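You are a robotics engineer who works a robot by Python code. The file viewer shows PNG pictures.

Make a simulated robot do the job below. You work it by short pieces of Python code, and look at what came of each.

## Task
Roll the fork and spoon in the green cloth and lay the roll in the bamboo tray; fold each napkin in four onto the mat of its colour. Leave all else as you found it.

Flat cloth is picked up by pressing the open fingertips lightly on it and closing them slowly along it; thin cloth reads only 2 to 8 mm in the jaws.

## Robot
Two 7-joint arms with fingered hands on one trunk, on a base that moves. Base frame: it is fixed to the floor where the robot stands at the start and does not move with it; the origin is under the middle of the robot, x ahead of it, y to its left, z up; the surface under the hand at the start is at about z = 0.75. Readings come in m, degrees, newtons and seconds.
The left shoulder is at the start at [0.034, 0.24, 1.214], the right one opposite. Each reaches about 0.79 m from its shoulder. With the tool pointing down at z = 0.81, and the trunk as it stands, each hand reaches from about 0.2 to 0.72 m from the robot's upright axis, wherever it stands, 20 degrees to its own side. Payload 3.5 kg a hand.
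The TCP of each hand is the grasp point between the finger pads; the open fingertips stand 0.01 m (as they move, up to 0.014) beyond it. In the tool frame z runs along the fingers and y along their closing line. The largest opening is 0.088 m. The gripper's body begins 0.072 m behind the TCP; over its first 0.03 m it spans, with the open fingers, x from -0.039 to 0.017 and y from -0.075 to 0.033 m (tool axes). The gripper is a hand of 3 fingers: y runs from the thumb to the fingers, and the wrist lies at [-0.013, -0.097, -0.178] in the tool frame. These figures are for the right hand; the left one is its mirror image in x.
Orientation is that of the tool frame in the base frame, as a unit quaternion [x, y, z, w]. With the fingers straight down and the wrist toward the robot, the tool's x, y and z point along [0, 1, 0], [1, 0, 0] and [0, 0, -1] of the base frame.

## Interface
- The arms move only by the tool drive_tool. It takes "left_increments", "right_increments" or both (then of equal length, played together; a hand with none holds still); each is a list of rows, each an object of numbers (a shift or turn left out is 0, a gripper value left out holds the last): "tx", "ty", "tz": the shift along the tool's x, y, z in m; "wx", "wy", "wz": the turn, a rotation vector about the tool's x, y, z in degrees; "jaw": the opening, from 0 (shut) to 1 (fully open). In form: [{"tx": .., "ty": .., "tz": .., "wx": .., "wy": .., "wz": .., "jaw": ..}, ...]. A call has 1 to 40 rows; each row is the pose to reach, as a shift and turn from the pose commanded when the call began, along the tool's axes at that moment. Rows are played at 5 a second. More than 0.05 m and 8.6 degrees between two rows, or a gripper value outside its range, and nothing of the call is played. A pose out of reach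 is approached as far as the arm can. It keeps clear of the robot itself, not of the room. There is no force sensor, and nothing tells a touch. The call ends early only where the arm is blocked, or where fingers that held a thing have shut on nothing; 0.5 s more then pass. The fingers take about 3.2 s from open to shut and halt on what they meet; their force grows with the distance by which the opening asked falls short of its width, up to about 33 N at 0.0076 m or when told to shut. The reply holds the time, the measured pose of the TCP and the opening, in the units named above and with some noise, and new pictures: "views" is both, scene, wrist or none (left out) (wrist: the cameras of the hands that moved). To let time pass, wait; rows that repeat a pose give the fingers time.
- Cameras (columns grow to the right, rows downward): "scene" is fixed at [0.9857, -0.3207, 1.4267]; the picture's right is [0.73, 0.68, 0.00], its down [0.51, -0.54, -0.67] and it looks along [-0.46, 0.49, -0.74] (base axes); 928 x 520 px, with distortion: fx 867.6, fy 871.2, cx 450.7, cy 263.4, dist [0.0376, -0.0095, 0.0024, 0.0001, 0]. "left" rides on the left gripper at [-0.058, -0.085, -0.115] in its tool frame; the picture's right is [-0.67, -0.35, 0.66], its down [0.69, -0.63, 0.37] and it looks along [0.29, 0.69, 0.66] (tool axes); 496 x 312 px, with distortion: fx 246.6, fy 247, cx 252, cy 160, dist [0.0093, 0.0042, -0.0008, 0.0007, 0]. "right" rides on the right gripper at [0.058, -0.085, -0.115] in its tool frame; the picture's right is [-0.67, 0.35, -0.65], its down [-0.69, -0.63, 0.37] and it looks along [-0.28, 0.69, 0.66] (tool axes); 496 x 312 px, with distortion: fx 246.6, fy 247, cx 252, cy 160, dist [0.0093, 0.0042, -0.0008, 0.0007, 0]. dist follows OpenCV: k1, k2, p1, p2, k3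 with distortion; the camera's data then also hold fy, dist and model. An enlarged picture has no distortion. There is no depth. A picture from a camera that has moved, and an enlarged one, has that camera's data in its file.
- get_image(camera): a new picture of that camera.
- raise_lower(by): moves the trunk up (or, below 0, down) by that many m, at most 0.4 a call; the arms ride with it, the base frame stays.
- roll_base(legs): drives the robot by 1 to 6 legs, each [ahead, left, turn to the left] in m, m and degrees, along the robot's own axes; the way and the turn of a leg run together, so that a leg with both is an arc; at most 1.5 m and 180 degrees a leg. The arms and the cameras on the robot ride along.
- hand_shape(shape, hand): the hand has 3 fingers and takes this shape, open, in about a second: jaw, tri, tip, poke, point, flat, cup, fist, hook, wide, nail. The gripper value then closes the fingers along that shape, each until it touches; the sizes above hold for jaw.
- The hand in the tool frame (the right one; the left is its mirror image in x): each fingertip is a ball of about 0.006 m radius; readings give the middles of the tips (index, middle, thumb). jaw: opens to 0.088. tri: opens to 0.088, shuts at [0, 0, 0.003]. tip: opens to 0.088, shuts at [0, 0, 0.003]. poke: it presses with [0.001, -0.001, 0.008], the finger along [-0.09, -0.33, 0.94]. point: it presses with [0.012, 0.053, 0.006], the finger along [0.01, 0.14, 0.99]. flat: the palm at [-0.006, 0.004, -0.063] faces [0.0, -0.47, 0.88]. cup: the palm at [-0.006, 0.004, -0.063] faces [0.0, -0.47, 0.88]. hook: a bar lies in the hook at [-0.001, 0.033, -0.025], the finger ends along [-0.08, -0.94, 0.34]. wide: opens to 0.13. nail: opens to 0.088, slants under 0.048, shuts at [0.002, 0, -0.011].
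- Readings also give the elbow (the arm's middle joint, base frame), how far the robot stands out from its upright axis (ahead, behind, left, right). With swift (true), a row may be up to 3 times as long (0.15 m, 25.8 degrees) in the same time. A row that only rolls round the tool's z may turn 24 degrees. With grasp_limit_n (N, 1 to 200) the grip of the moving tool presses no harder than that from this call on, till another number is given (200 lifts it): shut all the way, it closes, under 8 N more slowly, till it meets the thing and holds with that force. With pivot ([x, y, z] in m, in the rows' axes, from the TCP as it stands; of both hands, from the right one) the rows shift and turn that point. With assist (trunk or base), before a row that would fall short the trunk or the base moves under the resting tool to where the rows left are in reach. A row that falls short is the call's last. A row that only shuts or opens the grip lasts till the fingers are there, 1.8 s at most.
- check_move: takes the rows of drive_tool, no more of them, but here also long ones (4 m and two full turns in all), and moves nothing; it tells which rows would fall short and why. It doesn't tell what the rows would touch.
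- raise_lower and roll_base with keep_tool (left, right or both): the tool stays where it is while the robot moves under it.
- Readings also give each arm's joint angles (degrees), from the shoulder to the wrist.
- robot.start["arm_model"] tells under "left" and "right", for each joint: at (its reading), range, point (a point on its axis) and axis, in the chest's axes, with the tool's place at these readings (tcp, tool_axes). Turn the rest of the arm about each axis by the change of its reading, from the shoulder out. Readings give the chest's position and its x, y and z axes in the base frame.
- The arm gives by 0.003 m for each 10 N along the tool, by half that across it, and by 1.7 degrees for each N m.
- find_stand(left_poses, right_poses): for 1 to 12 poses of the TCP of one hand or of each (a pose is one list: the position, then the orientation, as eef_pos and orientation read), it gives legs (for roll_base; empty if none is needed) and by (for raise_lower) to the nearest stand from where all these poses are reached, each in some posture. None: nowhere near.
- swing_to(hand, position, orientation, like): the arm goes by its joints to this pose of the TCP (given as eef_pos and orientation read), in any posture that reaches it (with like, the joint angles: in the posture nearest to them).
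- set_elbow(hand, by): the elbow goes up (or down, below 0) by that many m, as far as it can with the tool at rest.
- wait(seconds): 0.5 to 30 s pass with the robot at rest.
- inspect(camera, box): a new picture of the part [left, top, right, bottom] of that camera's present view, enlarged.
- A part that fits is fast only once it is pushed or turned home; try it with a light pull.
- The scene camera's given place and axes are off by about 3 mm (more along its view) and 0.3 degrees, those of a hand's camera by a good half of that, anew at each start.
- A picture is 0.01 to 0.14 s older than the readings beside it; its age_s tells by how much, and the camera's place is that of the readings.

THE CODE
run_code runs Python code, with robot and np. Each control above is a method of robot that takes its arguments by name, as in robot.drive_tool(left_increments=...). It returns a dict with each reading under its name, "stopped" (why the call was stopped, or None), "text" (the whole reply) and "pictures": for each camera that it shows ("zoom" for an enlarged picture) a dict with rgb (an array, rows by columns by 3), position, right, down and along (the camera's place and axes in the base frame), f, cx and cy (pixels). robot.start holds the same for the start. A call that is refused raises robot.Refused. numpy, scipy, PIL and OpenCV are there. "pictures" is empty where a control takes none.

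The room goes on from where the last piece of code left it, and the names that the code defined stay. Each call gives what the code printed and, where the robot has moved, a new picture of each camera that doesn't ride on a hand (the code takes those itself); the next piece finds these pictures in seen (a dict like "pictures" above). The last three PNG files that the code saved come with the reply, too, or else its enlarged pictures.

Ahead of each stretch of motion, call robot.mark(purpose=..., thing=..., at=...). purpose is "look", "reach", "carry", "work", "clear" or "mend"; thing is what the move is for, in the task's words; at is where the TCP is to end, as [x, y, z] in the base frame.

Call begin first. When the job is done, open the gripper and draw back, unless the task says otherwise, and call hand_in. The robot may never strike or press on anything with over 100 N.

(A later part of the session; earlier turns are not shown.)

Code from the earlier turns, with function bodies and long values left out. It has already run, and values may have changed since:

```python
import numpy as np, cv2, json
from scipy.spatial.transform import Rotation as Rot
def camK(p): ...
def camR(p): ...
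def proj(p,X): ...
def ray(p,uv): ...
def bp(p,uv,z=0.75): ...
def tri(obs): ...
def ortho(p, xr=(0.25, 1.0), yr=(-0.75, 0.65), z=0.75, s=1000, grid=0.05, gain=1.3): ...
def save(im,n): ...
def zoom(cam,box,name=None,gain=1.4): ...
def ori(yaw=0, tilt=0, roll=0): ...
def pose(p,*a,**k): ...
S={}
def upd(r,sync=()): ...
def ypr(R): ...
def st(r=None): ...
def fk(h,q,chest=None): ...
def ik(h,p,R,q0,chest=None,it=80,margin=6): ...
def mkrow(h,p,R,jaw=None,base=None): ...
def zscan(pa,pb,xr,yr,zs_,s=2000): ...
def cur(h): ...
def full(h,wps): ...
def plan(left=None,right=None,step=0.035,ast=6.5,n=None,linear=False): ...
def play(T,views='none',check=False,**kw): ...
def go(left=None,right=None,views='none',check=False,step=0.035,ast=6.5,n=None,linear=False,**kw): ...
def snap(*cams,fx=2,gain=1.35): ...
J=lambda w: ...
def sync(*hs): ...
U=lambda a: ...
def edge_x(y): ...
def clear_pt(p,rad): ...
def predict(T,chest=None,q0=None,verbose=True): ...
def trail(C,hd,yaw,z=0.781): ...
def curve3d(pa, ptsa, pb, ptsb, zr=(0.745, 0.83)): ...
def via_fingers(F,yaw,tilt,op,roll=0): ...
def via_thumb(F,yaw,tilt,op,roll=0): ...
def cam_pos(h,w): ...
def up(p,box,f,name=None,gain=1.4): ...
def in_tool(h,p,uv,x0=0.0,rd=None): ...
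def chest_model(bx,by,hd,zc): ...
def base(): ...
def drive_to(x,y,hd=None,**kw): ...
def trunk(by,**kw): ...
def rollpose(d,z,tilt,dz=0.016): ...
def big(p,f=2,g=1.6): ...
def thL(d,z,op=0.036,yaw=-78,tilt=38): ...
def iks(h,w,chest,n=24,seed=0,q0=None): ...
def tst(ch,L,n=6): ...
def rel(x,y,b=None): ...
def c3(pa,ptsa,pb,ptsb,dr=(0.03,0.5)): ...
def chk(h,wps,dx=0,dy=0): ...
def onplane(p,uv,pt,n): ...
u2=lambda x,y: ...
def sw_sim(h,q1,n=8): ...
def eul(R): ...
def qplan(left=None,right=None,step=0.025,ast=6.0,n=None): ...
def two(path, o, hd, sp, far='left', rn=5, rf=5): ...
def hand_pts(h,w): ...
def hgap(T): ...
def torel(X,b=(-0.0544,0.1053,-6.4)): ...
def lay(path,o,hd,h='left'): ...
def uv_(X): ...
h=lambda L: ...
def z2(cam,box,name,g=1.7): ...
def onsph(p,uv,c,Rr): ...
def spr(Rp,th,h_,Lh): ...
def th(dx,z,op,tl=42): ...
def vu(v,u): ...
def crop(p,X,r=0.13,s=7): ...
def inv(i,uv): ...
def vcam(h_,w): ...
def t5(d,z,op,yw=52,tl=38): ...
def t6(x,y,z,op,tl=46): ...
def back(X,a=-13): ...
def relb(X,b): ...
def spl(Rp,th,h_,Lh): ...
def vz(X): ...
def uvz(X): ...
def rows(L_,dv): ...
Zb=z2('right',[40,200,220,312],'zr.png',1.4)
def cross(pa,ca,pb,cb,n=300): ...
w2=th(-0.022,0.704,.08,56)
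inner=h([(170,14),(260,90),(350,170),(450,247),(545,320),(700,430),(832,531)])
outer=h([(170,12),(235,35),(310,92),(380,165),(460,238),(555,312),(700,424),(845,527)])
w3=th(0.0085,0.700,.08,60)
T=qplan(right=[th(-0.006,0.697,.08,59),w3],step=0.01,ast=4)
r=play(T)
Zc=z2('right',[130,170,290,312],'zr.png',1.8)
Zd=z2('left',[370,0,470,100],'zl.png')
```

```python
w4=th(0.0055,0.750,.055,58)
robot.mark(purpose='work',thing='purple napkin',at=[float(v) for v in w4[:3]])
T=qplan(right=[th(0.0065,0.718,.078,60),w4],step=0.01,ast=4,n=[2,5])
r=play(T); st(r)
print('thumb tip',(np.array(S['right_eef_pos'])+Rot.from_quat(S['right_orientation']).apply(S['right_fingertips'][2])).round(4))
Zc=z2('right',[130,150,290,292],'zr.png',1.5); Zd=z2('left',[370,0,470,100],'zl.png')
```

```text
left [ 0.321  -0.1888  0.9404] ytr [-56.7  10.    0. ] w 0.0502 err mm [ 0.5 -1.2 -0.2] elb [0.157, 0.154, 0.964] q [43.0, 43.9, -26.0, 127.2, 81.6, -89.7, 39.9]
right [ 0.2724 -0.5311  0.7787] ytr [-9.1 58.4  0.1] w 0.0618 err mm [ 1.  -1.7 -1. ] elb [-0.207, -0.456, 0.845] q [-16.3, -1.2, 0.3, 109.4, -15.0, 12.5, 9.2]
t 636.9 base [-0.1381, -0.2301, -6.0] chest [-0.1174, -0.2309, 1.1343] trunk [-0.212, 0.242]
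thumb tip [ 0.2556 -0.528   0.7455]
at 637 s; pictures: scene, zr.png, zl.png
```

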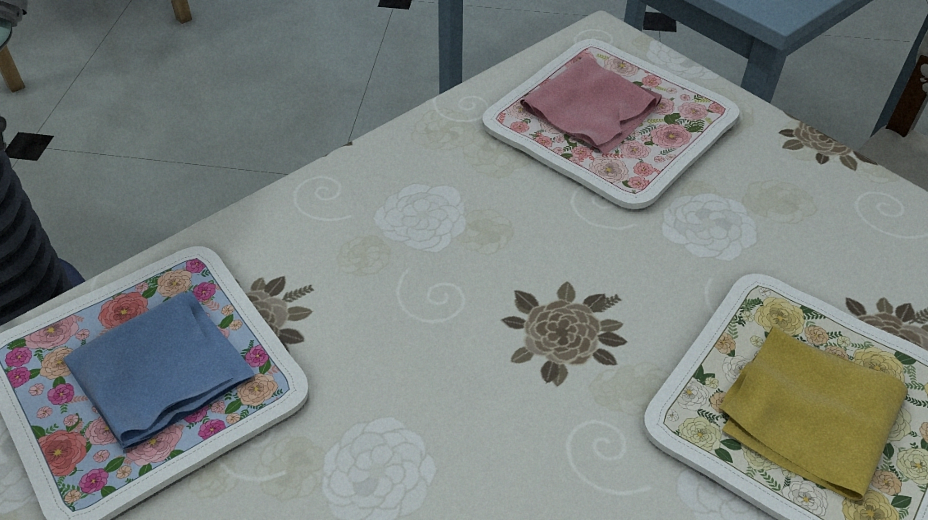

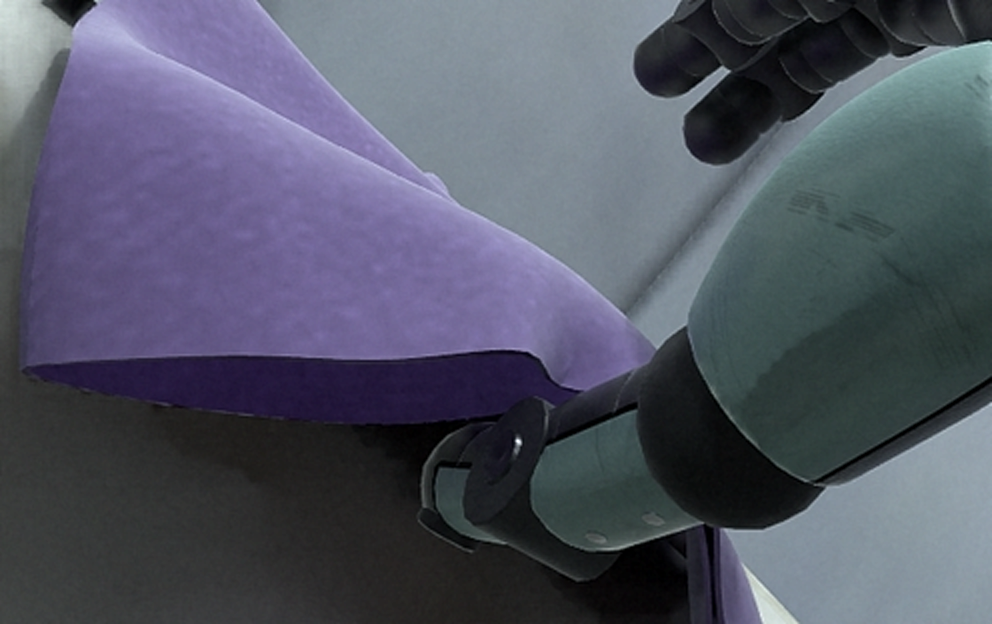

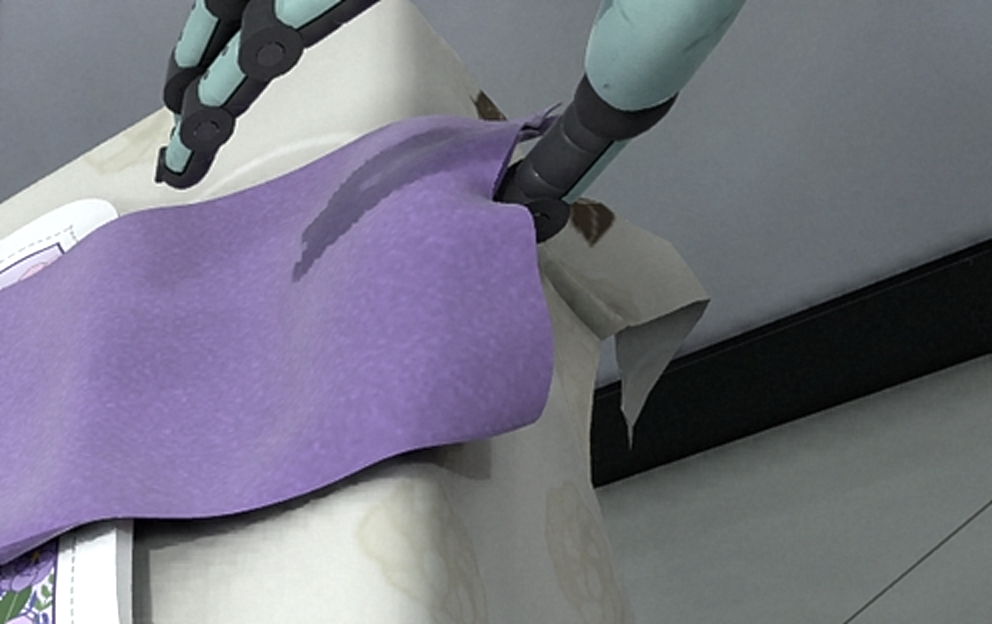

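```python
w5=th(0.012,0.776,.012,50)
robot.mark(purpose='work',thing='purple napkin',at=[float(v) for v in w5[:3]])
T=qplan(right=[w5],step=0.01,ast=4,n=[9])
w6=list(w5); w6[6]=0.0
T={'right':np.vstack([T['right'],[w6]])}
r=play(T,grasp_limit_n=12); st(r)
Zc=z2('right',[160,130,320,272],'zr.png',1.5); Zd=z2('left',[370,0,470,100],'zl.png')
```

```text
left [ 0.3209 -0.1888  0.9405] ytr [-56.7  10.    0. ] w 0.0502 err mm [ 0.4 -1.2 -0.1] elb [0.157, 0.154, 0.964] q [43.0, 43.9, -26.0, 127.2, 81.6, -89.7, 39.9]
right [ 0.2693 -0.5309  0.7856] ytr [-9.1 50.2  0.2] w 0.0 err mm [ 1.2 -2.  -1.1] elb [-0.214, -0.471, 0.847] q [-17.1, 1.9, -1.9, 117.1, -9.8, -5.3, 15.0]
t 640.2 base [-0.1381, -0.2301, -6.0] chest [-0.1174, -0.2309, 1.1343] trunk [-0.212, 0.242]
at 641 s; pictures: scene, zr.png, zl.png
```

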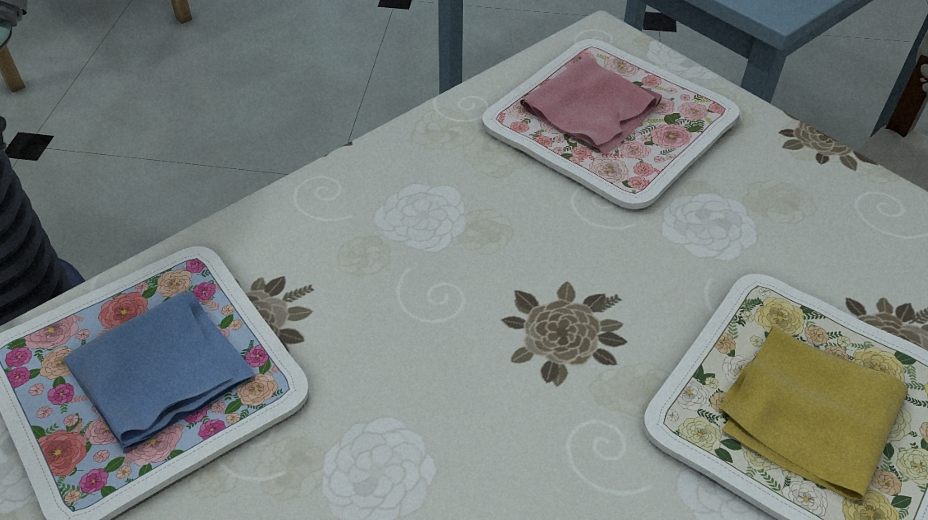

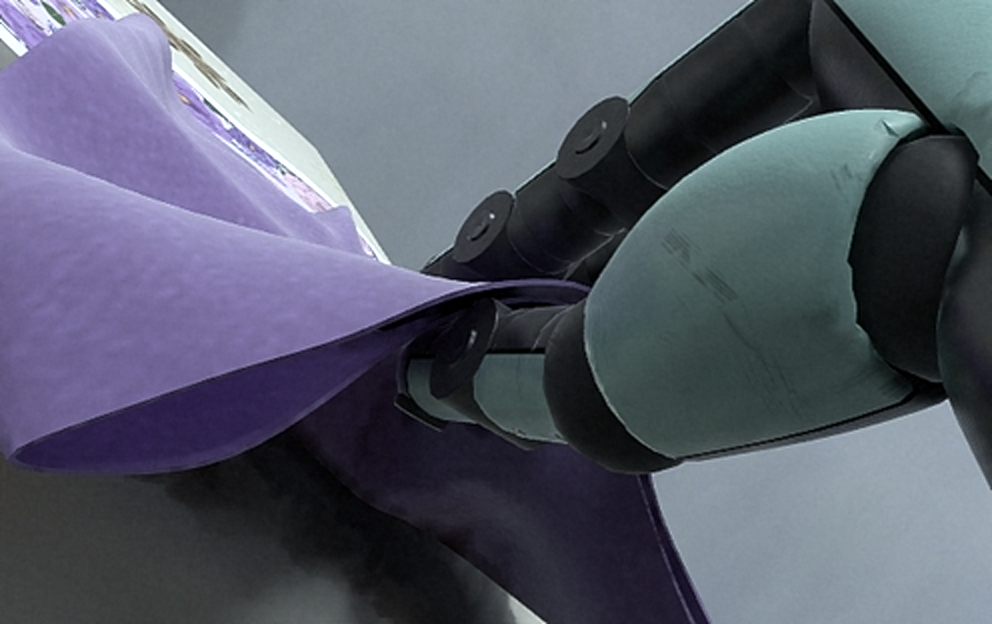

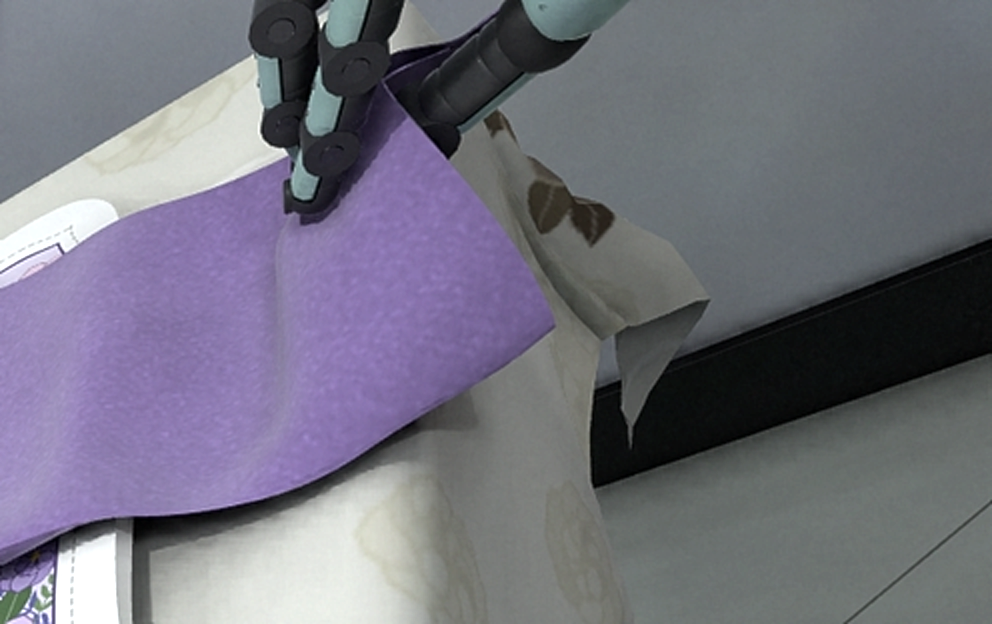

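```python
P123=snap('left','right'); Ze=z2('left',[260,20,380,130],'zl.png',1.5)
G=cur('right')[:2].copy(); print(G)
hf=-8.7; Ld=0.2135
def fw(d,z,tl,yaw=-9,op=0): return (*(G+d*U(hf)),z,yaw,tl,0,J(op))
W=[fw(0.012,0.815,37),fw(0.05,0.849,20),fw(0.097,0.863,0,-10),fw(0.143,0.847,-18,-11),fw(Ld-0.04,0.811,-26,-12),fw(Ld-0.028,0.786,-28,-12)]
T=qplan(right=W,step=0.02,ast=6); play(T,check=True); predict(T)
print(hgap({'left':np.tile(cur('left'),(len(T['right']),1)),'right':T['right']}).min())
```

```text
[ 0.2681 -0.5289]
every row is in reach | rows 19
right min clear 0.166 row 13 elb [ 0.12  -0.501  0.916] ikerr 0.0001 elbow angle 48..130 qend [  60.   14.   13.   48.   40. -110.   39.] elb end [ 0.163 -0.526  0.972]
0.234
at 641 s; pictures: scene, left.png, right.png, zl.png
```

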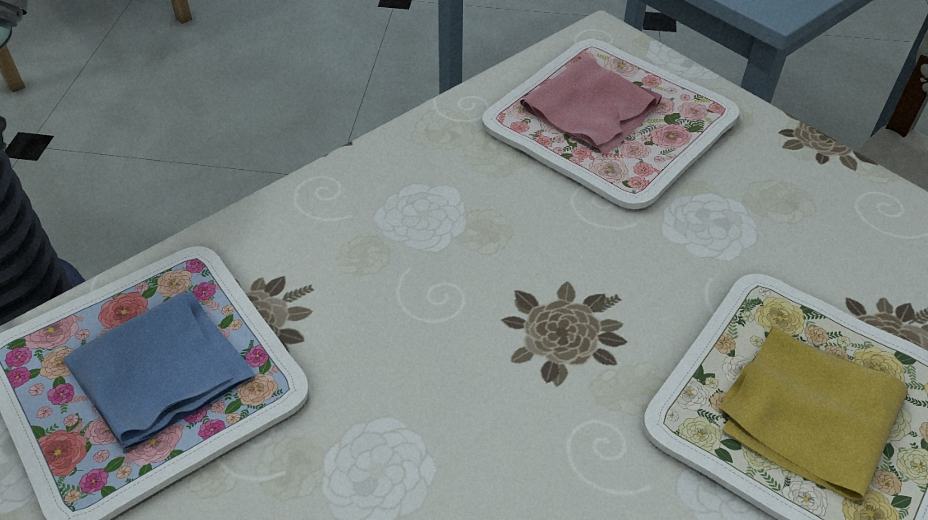

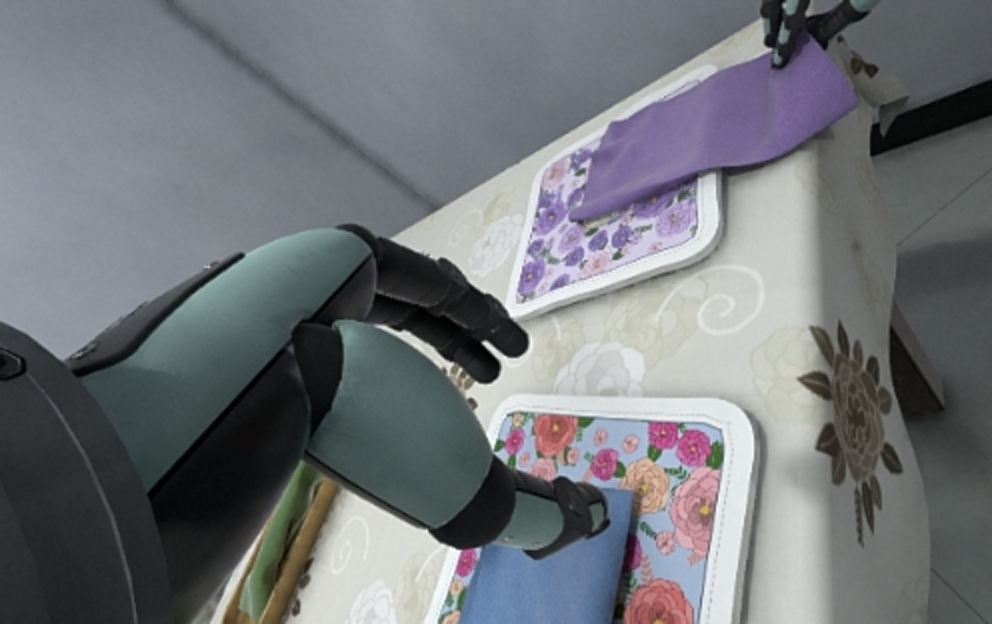

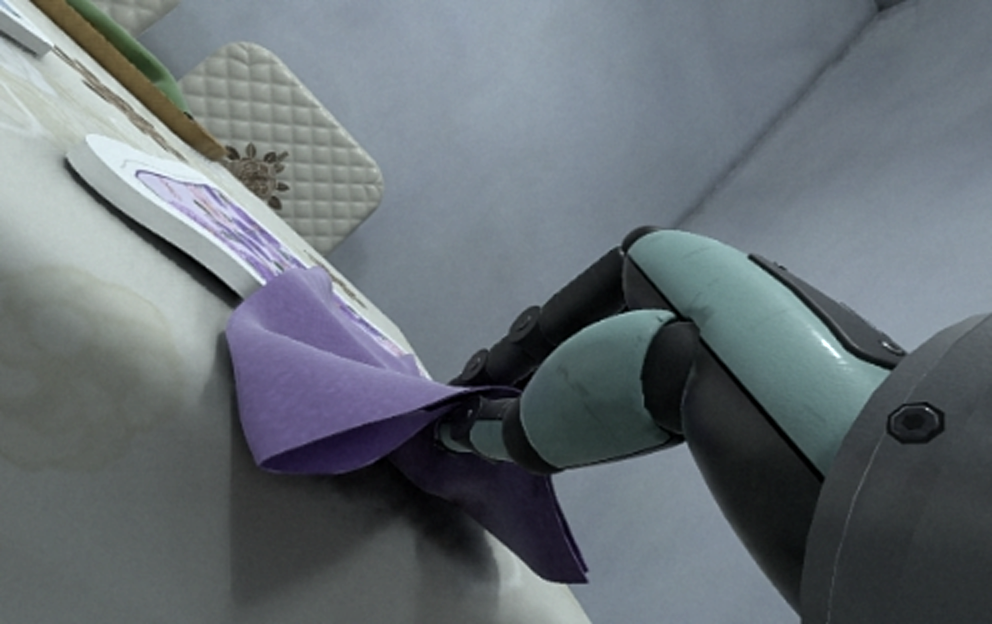

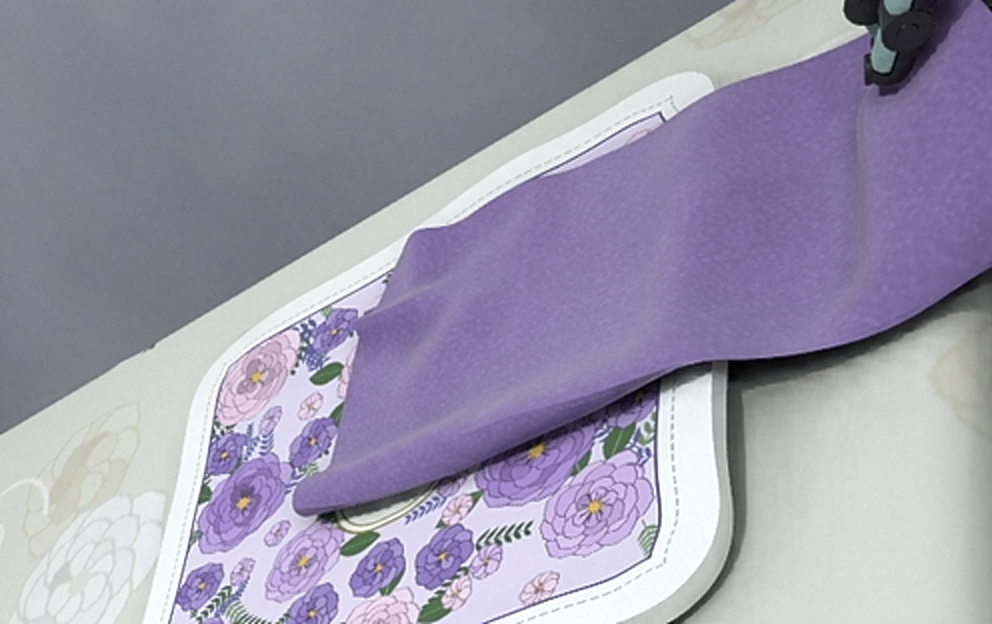

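```python
robot.mark(purpose='work',thing='purple napkin',at=[float(v) for v in W[-1][:3]])
T=qplan(right=W[:-1],step=0.02,ast=6)
r=play(T); st(r)
P124=snap('right'); Ze=z2('left',[260,20,380,130],'zl.png',1.5)
```

```text
left [ 0.321  -0.1889  0.9404] ytr [-56.7  10.    0. ] w 0.0502 err mm [ 0.5 -1.3 -0.2] elb [0.156, 0.155, 0.964] q [42.8, 44.0, -26.0, 127.5, 81.5, -89.7, 40.0]
right [ 0.4405 -0.5571  0.8099] ytr [-12.1 -25.9   0.1] w 0.0 err mm [ 0.8 -2.  -1.1] elb [0.146, -0.539, 0.954] q [55.3, 15.8, 8.4, 61.2, 49.7, -119.3, 47.4]
t 645.2 base [-0.1381, -0.2301, -6.0] chest [-0.1157, -0.2312, 1.135] trunk [-0.212, 0.242]
at 645 s; pictures: scene, right.png, zl.png
```

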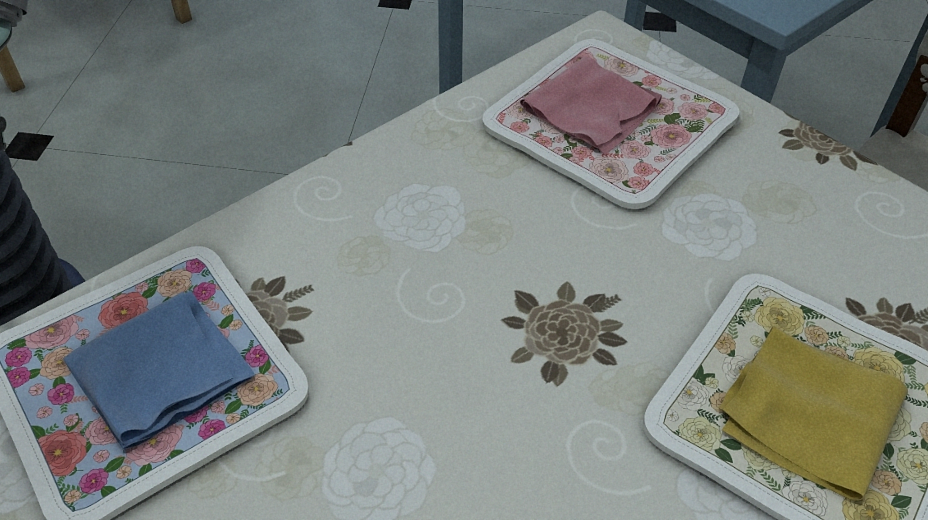

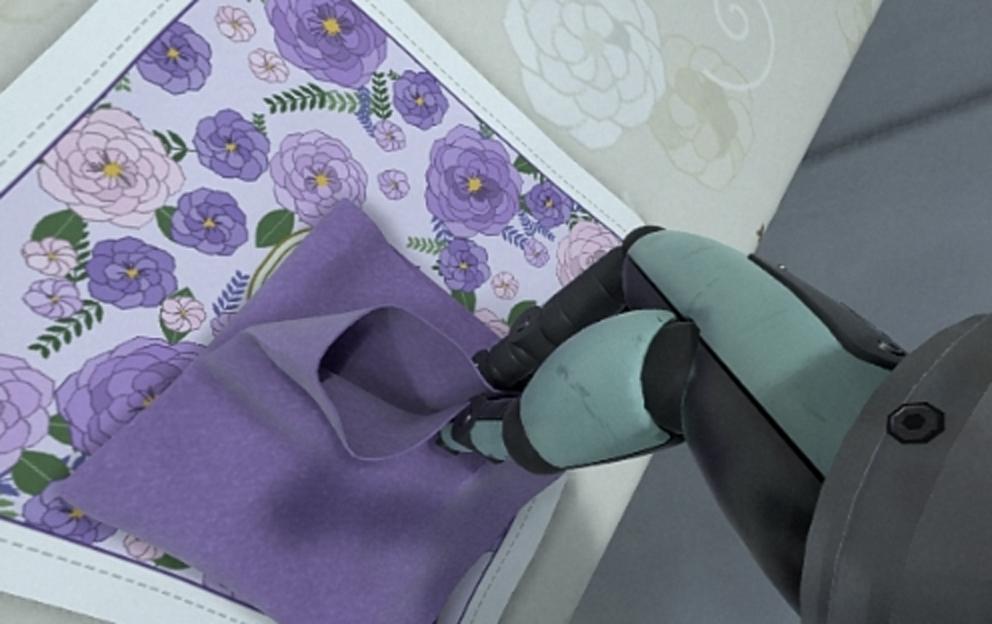

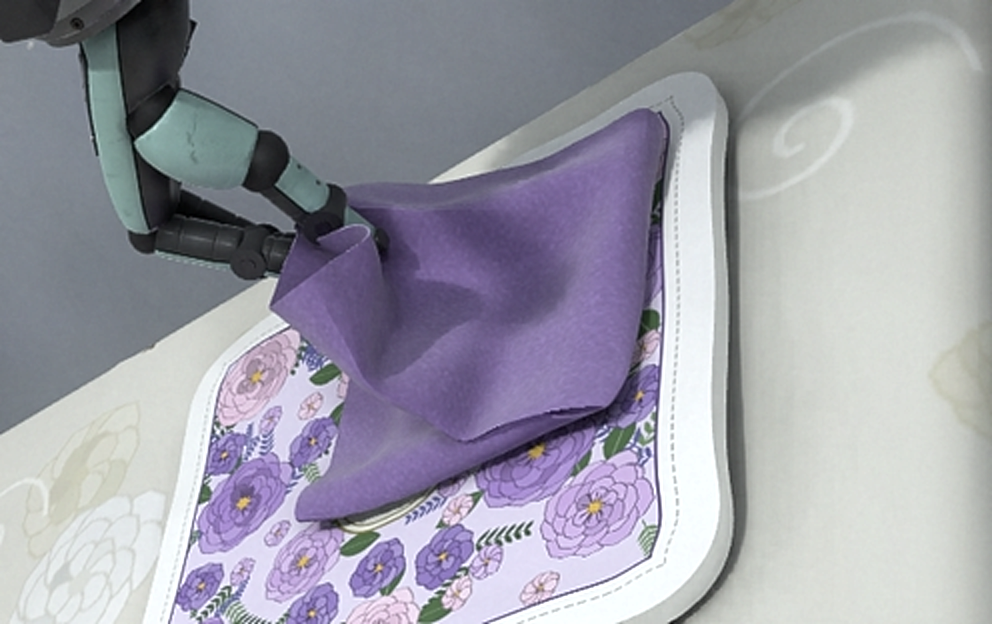

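```python
pr=P124['right']
print('upper crease corner',tri([(pr,(322/2,372/2)),(Ze,(272/2,305/2))]))
print('loop',tri([(pr,(360/2,458/2)),(Ze,(365/2,226/2))]))
print('kink',tri([(pr,(205/2,352/2)),(Ze,(465/2,440/2))]))
print('fold crease corner',tri([(pr,(58/2,490/2)),(Ze,(607/2,406/2))]))
print('lower far corner',tri([(pr,(345/2,200/2)),(Ze,(298/2,512/2))]))
print('fold line',bp(pr,h([(58,490),(150,555),(260,615)]),0.772).round(3))
print('far end',bp(pr,h([(345,200),(400,260),(480,320)]),0.768).round(3))
print('free side',bp(pr,h([(435,620),(490,560),(560,478)]),0.772).round(3))
print('fold line L',bp(Ze,h([(607,406),(640,300),(660,200),(662,115)]),0.772).round(3))
Zf=z2('right',[90,90,310,280],'zr.png',1.5)
```

```text
upper crease corner (array([ 0.4343, -0.5031,  0.8402]), [17.05295878579814, 12.000006039733638])
loop (array([ 0.4147, -0.5263,  0.83  ]), [1.5662804568463213, 1.2260082092699949])
kink (array([ 0.4165, -0.4821,  0.7699]), [2.840483099571759, 2.8959135620279066])
fold crease corner (array([ 0.3672, -0.4708,  0.7664]), [0.09012908096044708, 0.08864993454926284])
lower far corner (array([ 0.4855, -0.4899,  0.7699]), [0.24153516937303915, 0.23909030975450676])
fold line [[ 0.369 -0.471  0.772]
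 [ 0.361 -0.501  0.772]
 [ 0.355 -0.538  0.772]]
far end [[ 0.486 -0.49   0.768]
 [ 0.479 -0.517  0.768]
 [ 0.476 -0.557  0.768]]
free side [[ 0.371 -0.595  0.772]
 [ 0.397 -0.605  0.772]
 [ 0.437 -0.62   0.772]]
fold line L [[ 0.364 -0.464  0.772]
 [ 0.353 -0.502  0.772]
 [ 0.346 -0.544  0.772]
 [ 0.344 -0.587  0.772]]
at 645 s; pictures: zr.png
```

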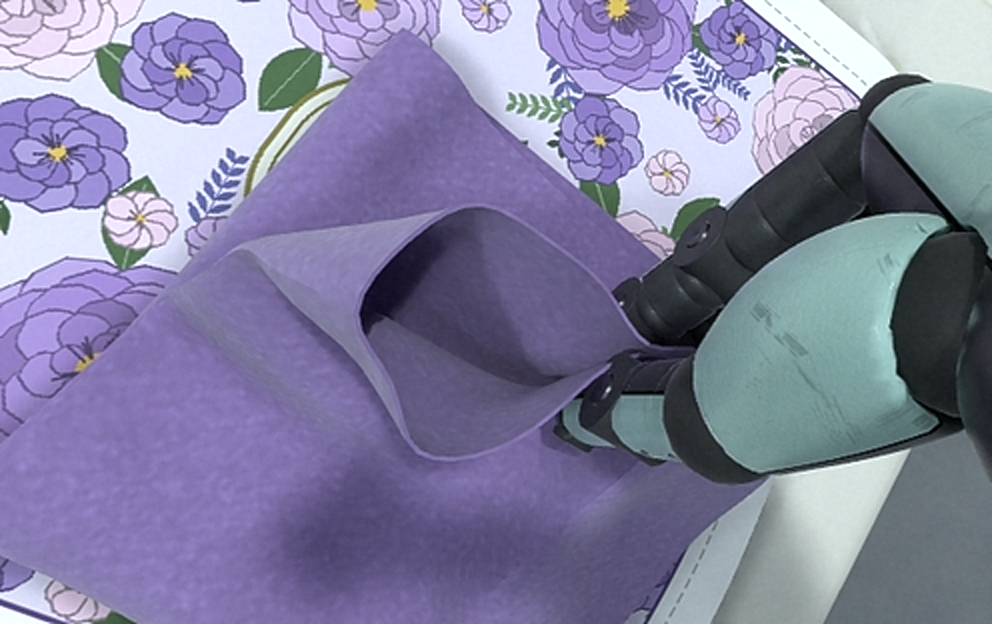

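```python
for tl in (-28,-34,-40,-46):
    Wd=[fw(Ld-0.024,0.786,tl,-12),fw(Ld-0.001,0.812,tl+3,-12)]
    T=qplan(right=Wd,step=0.02,ast=6); print(tl); play(T,check=True); predict(T)
print([ (j['range']) for j in robot.start['arm_model']['right']['joints']] if 'joints' in robot.start['arm_model']['right'] else robot.start['arm_model']['right'])
```

```text
-28
every row is in reach | rows 4
right min clear 0.171 row 0 elb [ 0.155 -0.54   0.962] ikerr 0.0001 elbow angle 42..54 qend [  65.   19.    4.   42.   46. -105.   40.] elb end [ 0.178 -0.54   0.999]
-34
every row is in reach | rows 4
right min clear 0.179 row 0 elb [ 0.164 -0.538  0.975] ikerr 0.0003 elbow angle 21..48 qend [ 75.  20.   3.  21.  45. -99.  35.] elb end [ 0.202 -0.531  1.052]
-40
right hand would fall short: row 3, 4, 5 (row 3: the arm is stretched; short by 0.005 m and 3.0 degrees; the last pose is in reach with the trunk moved by -0.15 m; with assist the robot looks for a place from which the rows are in reach) | rows 5
right min clear 0.178 row 0 elb [ 0.163 -0.538  0.973] ikerr 0.0138 elbow angle 8..50 qend [ 85.  21.  -2.   8.  46. -90.  28.] elb end [ 0.217 -0.518  1.103]
-46
right hand would fall short: row 3, 4, 5, 6 (row 3: the arm is stretched; short by 0.004 m and 3.0 degrees; the last pose is in reach with the trunk moved by -0.15 m; with assist the robot looks for a place from which the rows are in reach) | rows 6
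right min clear 0.178 row 0 elb [ 0.162 -0.537  0.972] ikerr 0.0314 elbow angle 8..50 qend [ 82.  21.  -4.   8.  52. -99.  34.] elb end [ 0.212 -0.526  1.087]
{'at': [-2.28, -8.16, -11.5, 131.1, 21.19, -108.0, 37.2], 'range': [[-66.0, 170.0], [-23.0, 147.0], [-147.0, 147.0], [2.0, 144.0], [-164.0, 164.0], [-164.0, 164.0], [-172.0, 172.0]], 'point': [[0.0386, -0.1734, 0.0011], [0.0378, -0.2408, 0.0011], [0.0346, -0.2279, -0.0883], [0.0557, -0.1925, -0.297], [0.1434, -0.1816, -0.2598], [0.2918, -0.1726, -0.1345], [0.328, -0.1726, -0.1759]], 'axis': [[-0.0003, -0.9554, 0.2952], [-0.9993, 0.0117, 0.0368], [-0.0348, 0.1425, -0.9892], [0.1827, -0.9722, -0.1464], [0.7633, 0.0464, 0.6443], [0.7232, -0.6899, -0.0309], [0.6591, -0.0004, -0.7521]], 'slides': [False, False, False, False, False, False, False], 'tcp': [0.4015, -0.16, -0.3047], 'tool_axes': [[0.0003, 1.0, -0.0003], [0.9973, -0.0002, 0.0738], [0.0738, -0.0003, -0.9973]]}
at 645 s; pictures: scene
```

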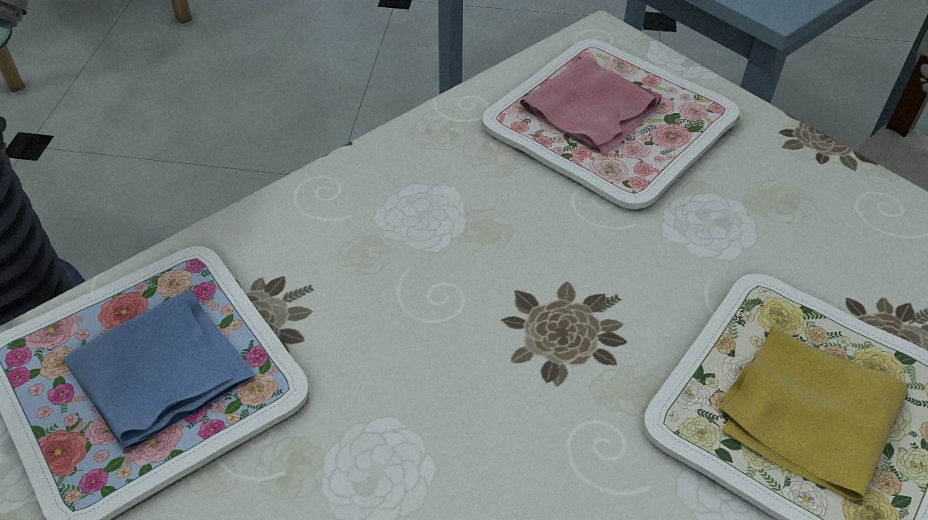

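```python
wd=fw(Ld-0.026,0.786,-34,-12)
robot.mark(purpose='work',thing='purple napkin',at=[float(v) for v in wd[:3]])
T=qplan(right=[fw(Ld-0.029,0.799,-31,-12),wd],step=0.012,ast=4)
r=play(T); st(r)
P125=snap('right'); Zf=z2('right',[90,90,310,280],'zr.png',1.5); Ze=z2('left',[260,20,380,130],'zl.png',1.5)
```

```text
left [ 0.3209 -0.189   0.9404] ytr [-56.7  10.    0. ] w 0.0502 err mm [ 0.4 -1.4 -0.2] elb [0.156, 0.155, 0.964] q [42.8, 44.0, -26.0, 127.6, 81.5, -89.7, 40.1]
right [ 0.4543 -0.5591  0.7855] ytr [-11.9 -34.    0.2] w 0.0 err mm [ 0.8 -1.9 -0.5] elb [0.183, -0.535, 1.013] q [67.5, 18.4, 5.2, 31.8, 46.9, -106.5, 39.0]
t 647.2 base [-0.1381, -0.2301, -6.0] chest [-0.1156, -0.2313, 1.135] trunk [-0.212, 0.242]
at 647 s; pictures: scene, right.png, zr.png, zl.png
```

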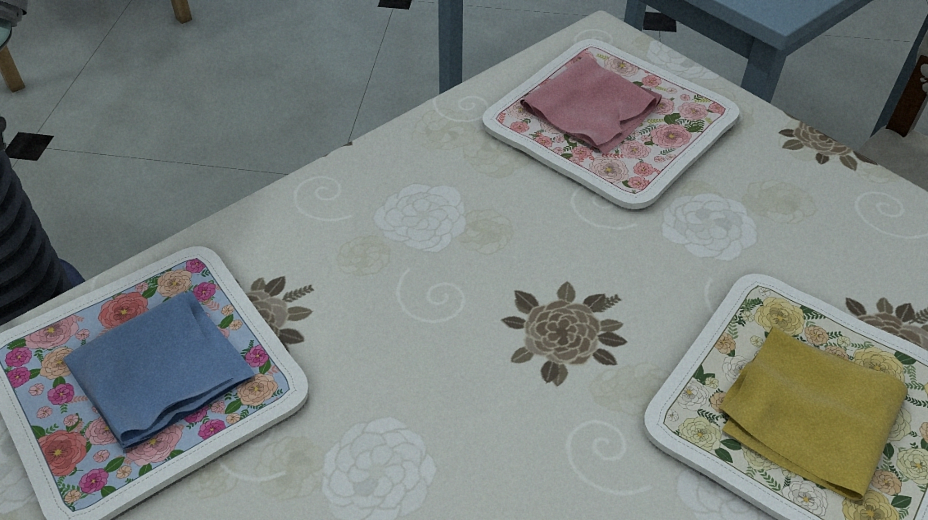

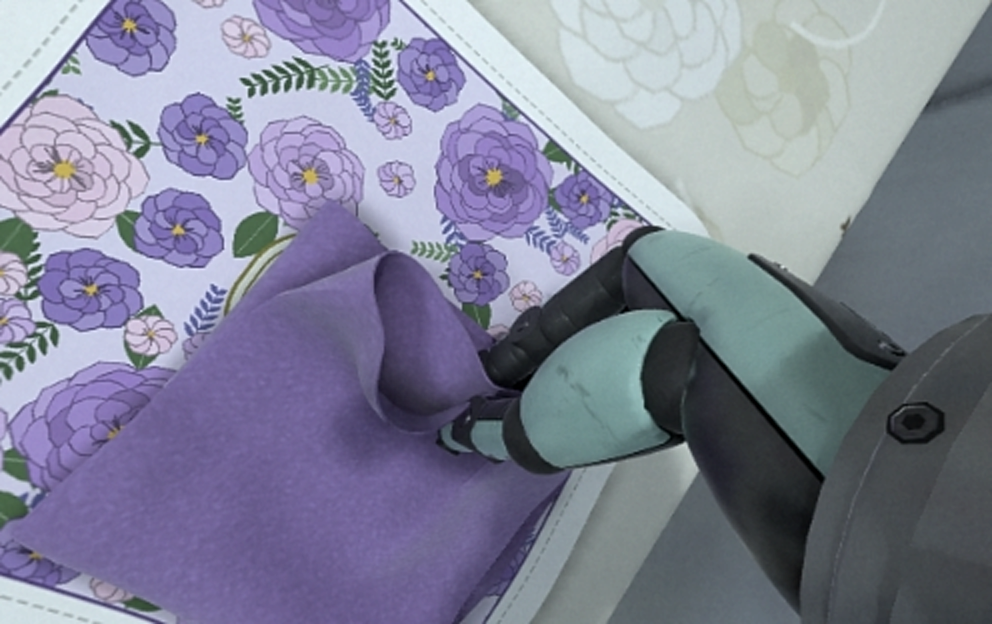

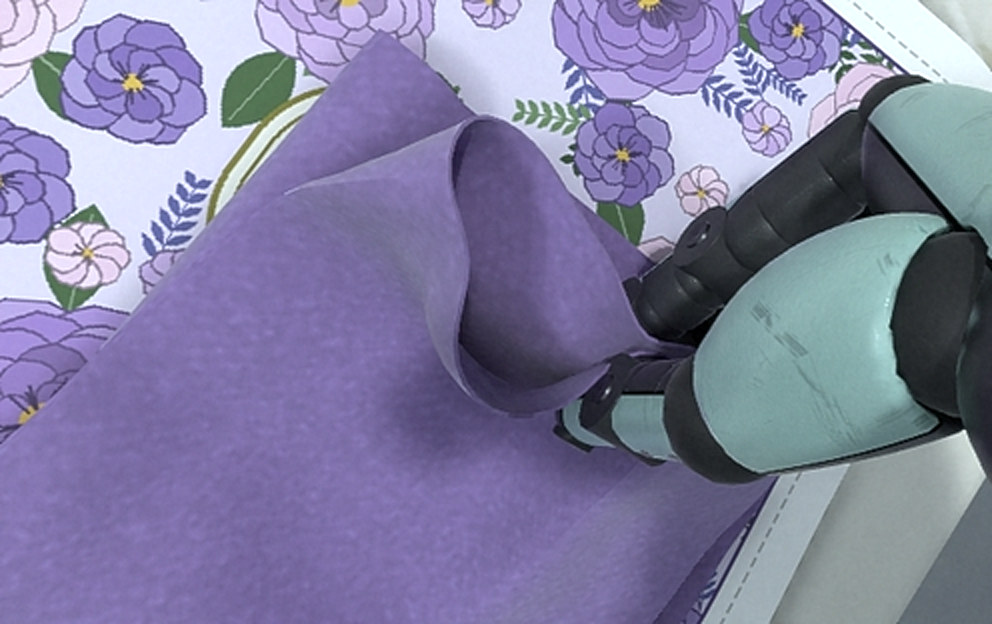

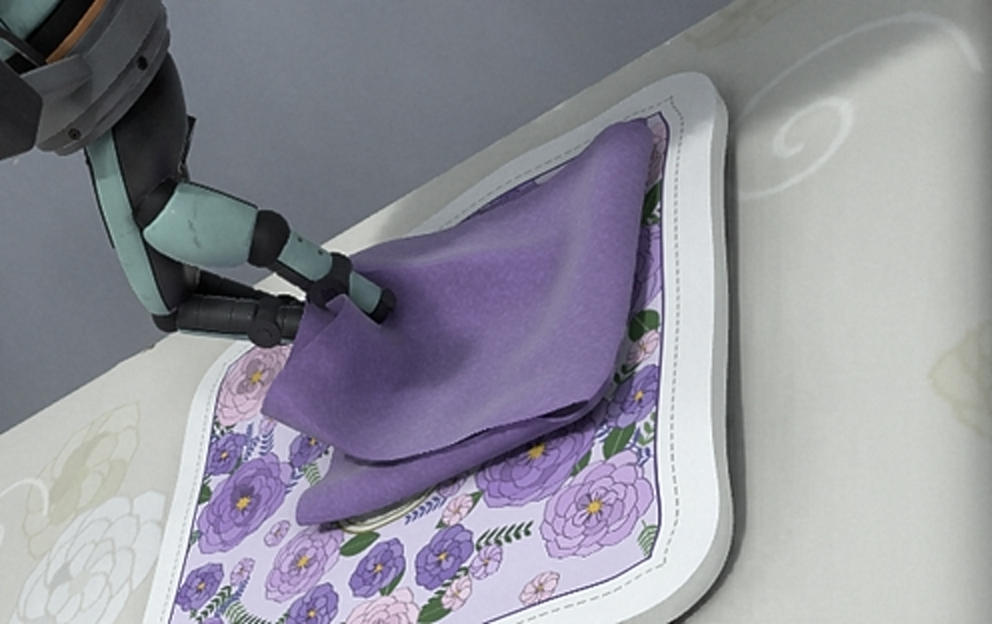

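```python
d0=Ld-0.026
Wr=[fw(d0+0.003,0.787,-33,-12,.012),fw(d0+0.016,0.789,-26,-12,.030),fw(d0+0.038,0.787,-14,-12,.040),fw(d0+0.052,0.791,-6,-12,.044),fw(d0+0.056,0.825,-4,-12,.048),fw(d0+0.03,0.885,-8,-12,.05)]
T=qplan(right=Wr,step=0.022,ast=5,n=[2,4,3,2,0,0])
c=play(T,check=True)
if 'every row is in reach' in c['text']:
    robot.mark(purpose='clear',thing='purple napkin',at=[float(v) for v in Wr[-1][:3]])
    r=play(T); st(r)
    P126=snap('right'); Ze=z2('left',[260,20,380,130],'zl.png',1.5)
```

```text
every row is in reach | rows 16
left [ 0.3212 -0.1891  0.9402] ytr [-56.7  10.    0. ] w 0.0502 err mm [ 0.7 -1.5 -0.4] elb [0.157, 0.155, 0.964] q [42.9, 44.0, -25.9, 127.5, 81.5, -89.7, 40.1]
right [ 0.4828 -0.5639  0.8848] ytr [-12.   -7.9   0.2] w 0.0484 err mm [-0.3 -2.1 -0.2] elb [0.145, -0.552, 0.958] q [55.3, 18.7, 6.0, 73.6, 46.6, -111.2, 46.2]
t 650.9 base [-0.1381, -0.2301, -6.0] chest [-0.1155, -0.2314, 1.1347] trunk [-0.212, 0.242]
at 651 s; pictures: scene, right.png, zl.png
```

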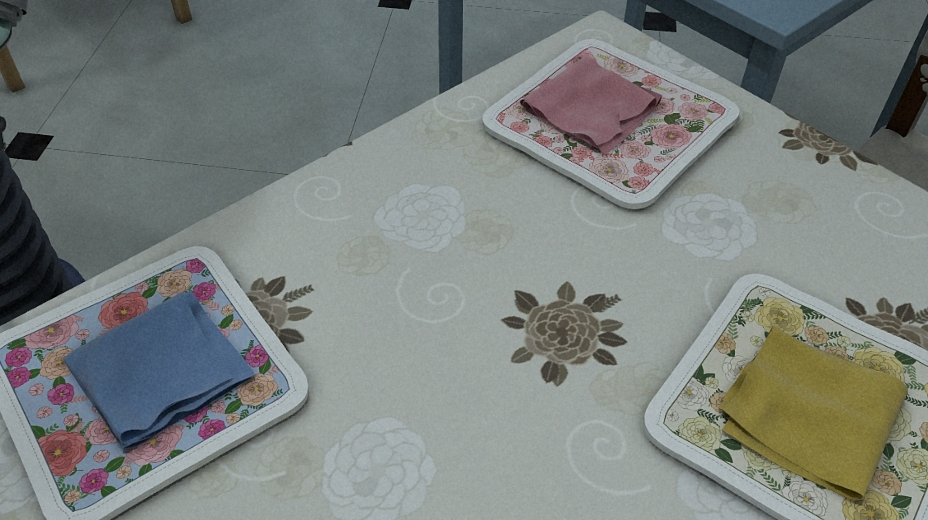

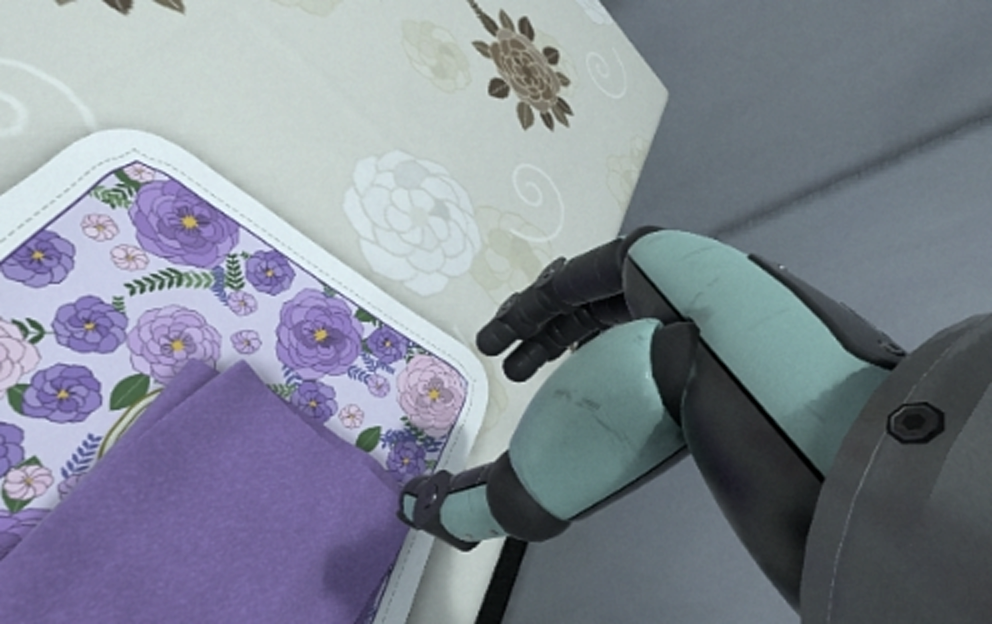

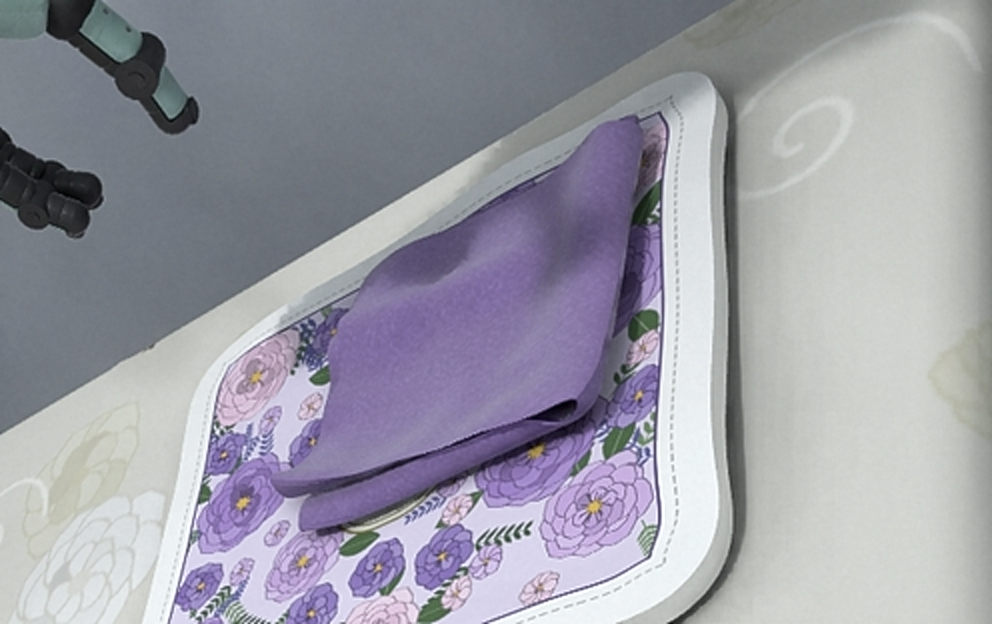

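```python
Wb=[(0.41,-0.555,0.925,-12,-6,0,J(.07)),(0.29,-0.52,0.96,-9,4,0,1.0)]
Wl=[(0.305,-0.17,0.95,-50,10,0,J(.07)),(0.28,-0.13,0.965,-36,10,0,1.0)]
T=qplan(left=Wl,right=Wb,step=0.03,ast=6); c=play(T,check=True); predict(T); print(hgap(T).min(),len(T['right']))
if 'every row is in reach' in c['text']:
    robot.mark(purpose='clear',thing='purple napkin',at=[float(v) for v in Wb[-1][:3]])
    r=play(T); st(r)
    P127=snap('right','left')
```

```text
every row is in reach | rows 8
left min clear 0.189 row 7 elb [0.114 0.03  0.873] ikerr 0.0249 elbow angle 130..138 qend [  34.   12.    0.  138.   97. -153.   69.] elb end [0.114 0.03  0.873]
right min clear 0.167 row 2 elb [ 0.119 -0.531  0.919] ikerr 0.0002 elbow angle 83..136 qend [  41.  -15.   24.  136.   50. -158.   46.] elb end [ 0.075 -0.402  0.888]
0.268 8
left [ 0.2827 -0.1316  0.9643] ytr [-36.   10.    0.1] w 0.0872 err mm [ 2.7 -1.6 -0.7] elb [0.09, 0.011, 0.86] q [30.2, 7.4, 0.0, 144.2, 91.4, -155.0, 66.6]
right [ 0.2901 -0.5218  0.9593] ytr [-9.2  4.1  0. ] w 0.0878 err mm [ 0.1 -1.8 -0.7] elb [0.047, -0.578, 0.884] q [32.8, 20.5, 4.6, 135.9, 88.3, -162.7, 92.5]
t 653.8 base [-0.1381, -0.23, -6.0] chest [-0.1164, -0.2313, 1.1343] trunk [-0.212, 0.242]
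at 654 s; pictures: scene, right.png, left.png
```

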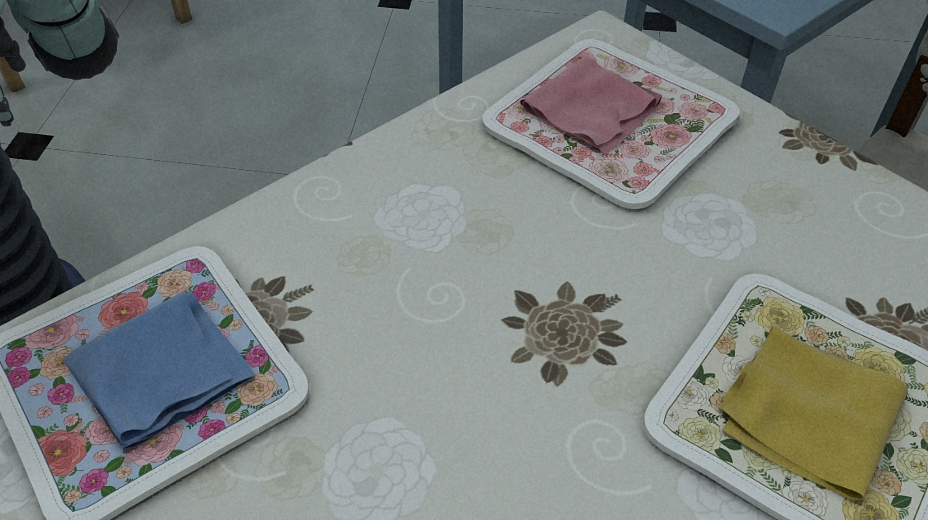

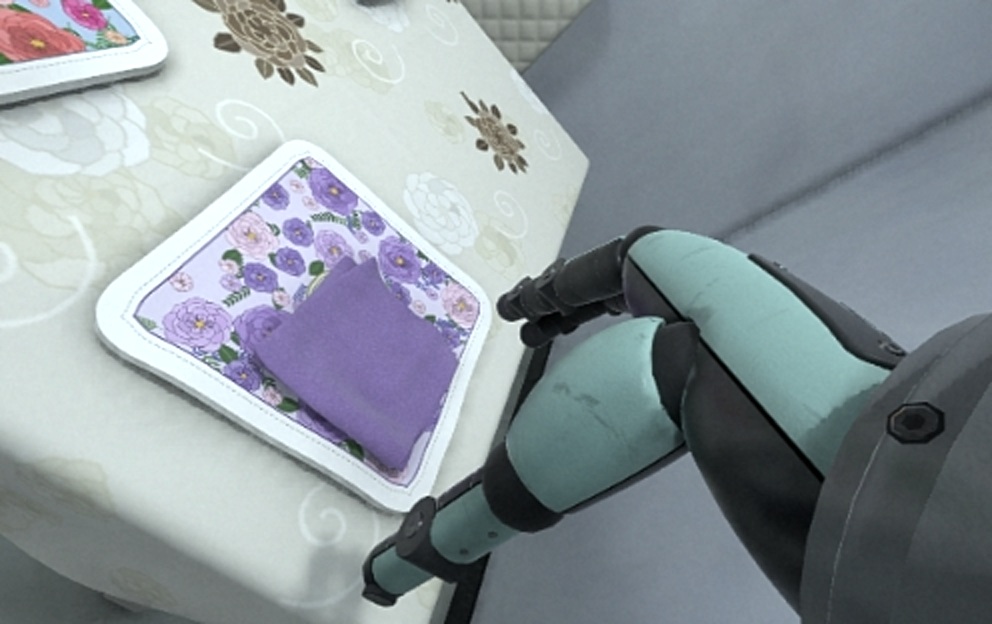

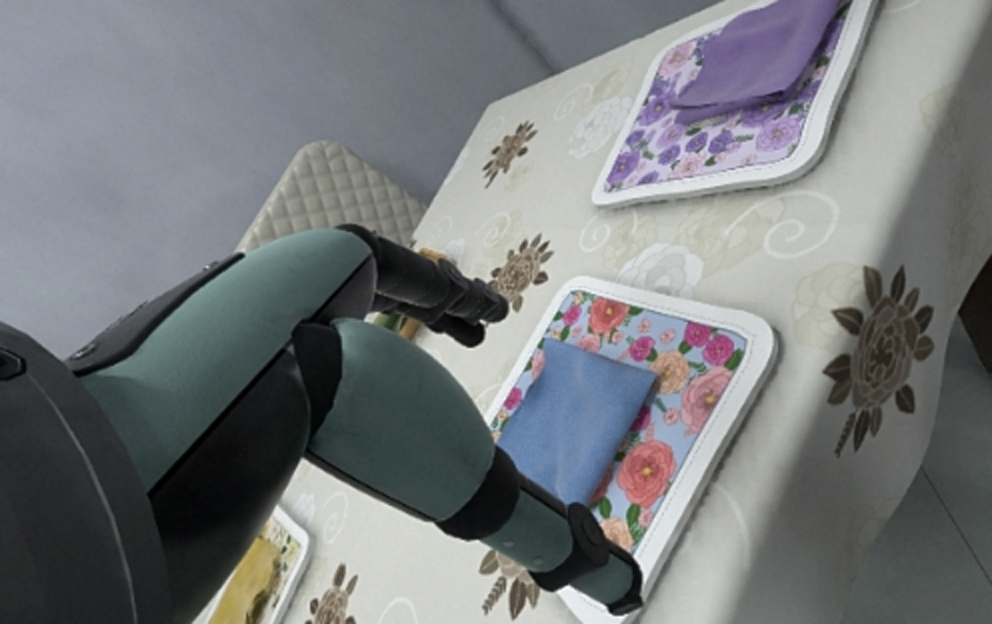

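```python
pr=P127['right']
print('purple',bp(pr,h([(250,345),(345,258),(378,258),(452,365),(400,470),(300,405)]),0.772).round(3))
print('mat',bp(pr,h([(97,320),(298,140),(492,300),(400,505)]),0.759).round(3))
Zp=z2('right',[40,60,260,270],'zp.png',1.3)
Zk=z2('scene',[470,20,750,220],'zk.png',1.6)
Zy=z2('scene',[640,270,928,520],'zy.png',1.6)
```

```text
purple [[ 0.374 -0.469  0.772]
 [ 0.478 -0.487  0.772]
 [ 0.5   -0.508  0.772]
 [ 0.455 -0.605  0.772]
 [ 0.353 -0.594  0.772]
 [ 0.357 -0.513  0.772]]
mat [[ 0.347 -0.402  0.759]
 [ 0.564 -0.405  0.759]
 [ 0.566 -0.631  0.759]
 [ 0.337 -0.609  0.759]]
at 654 s; pictures: zp.png, zk.png, zy.png
```

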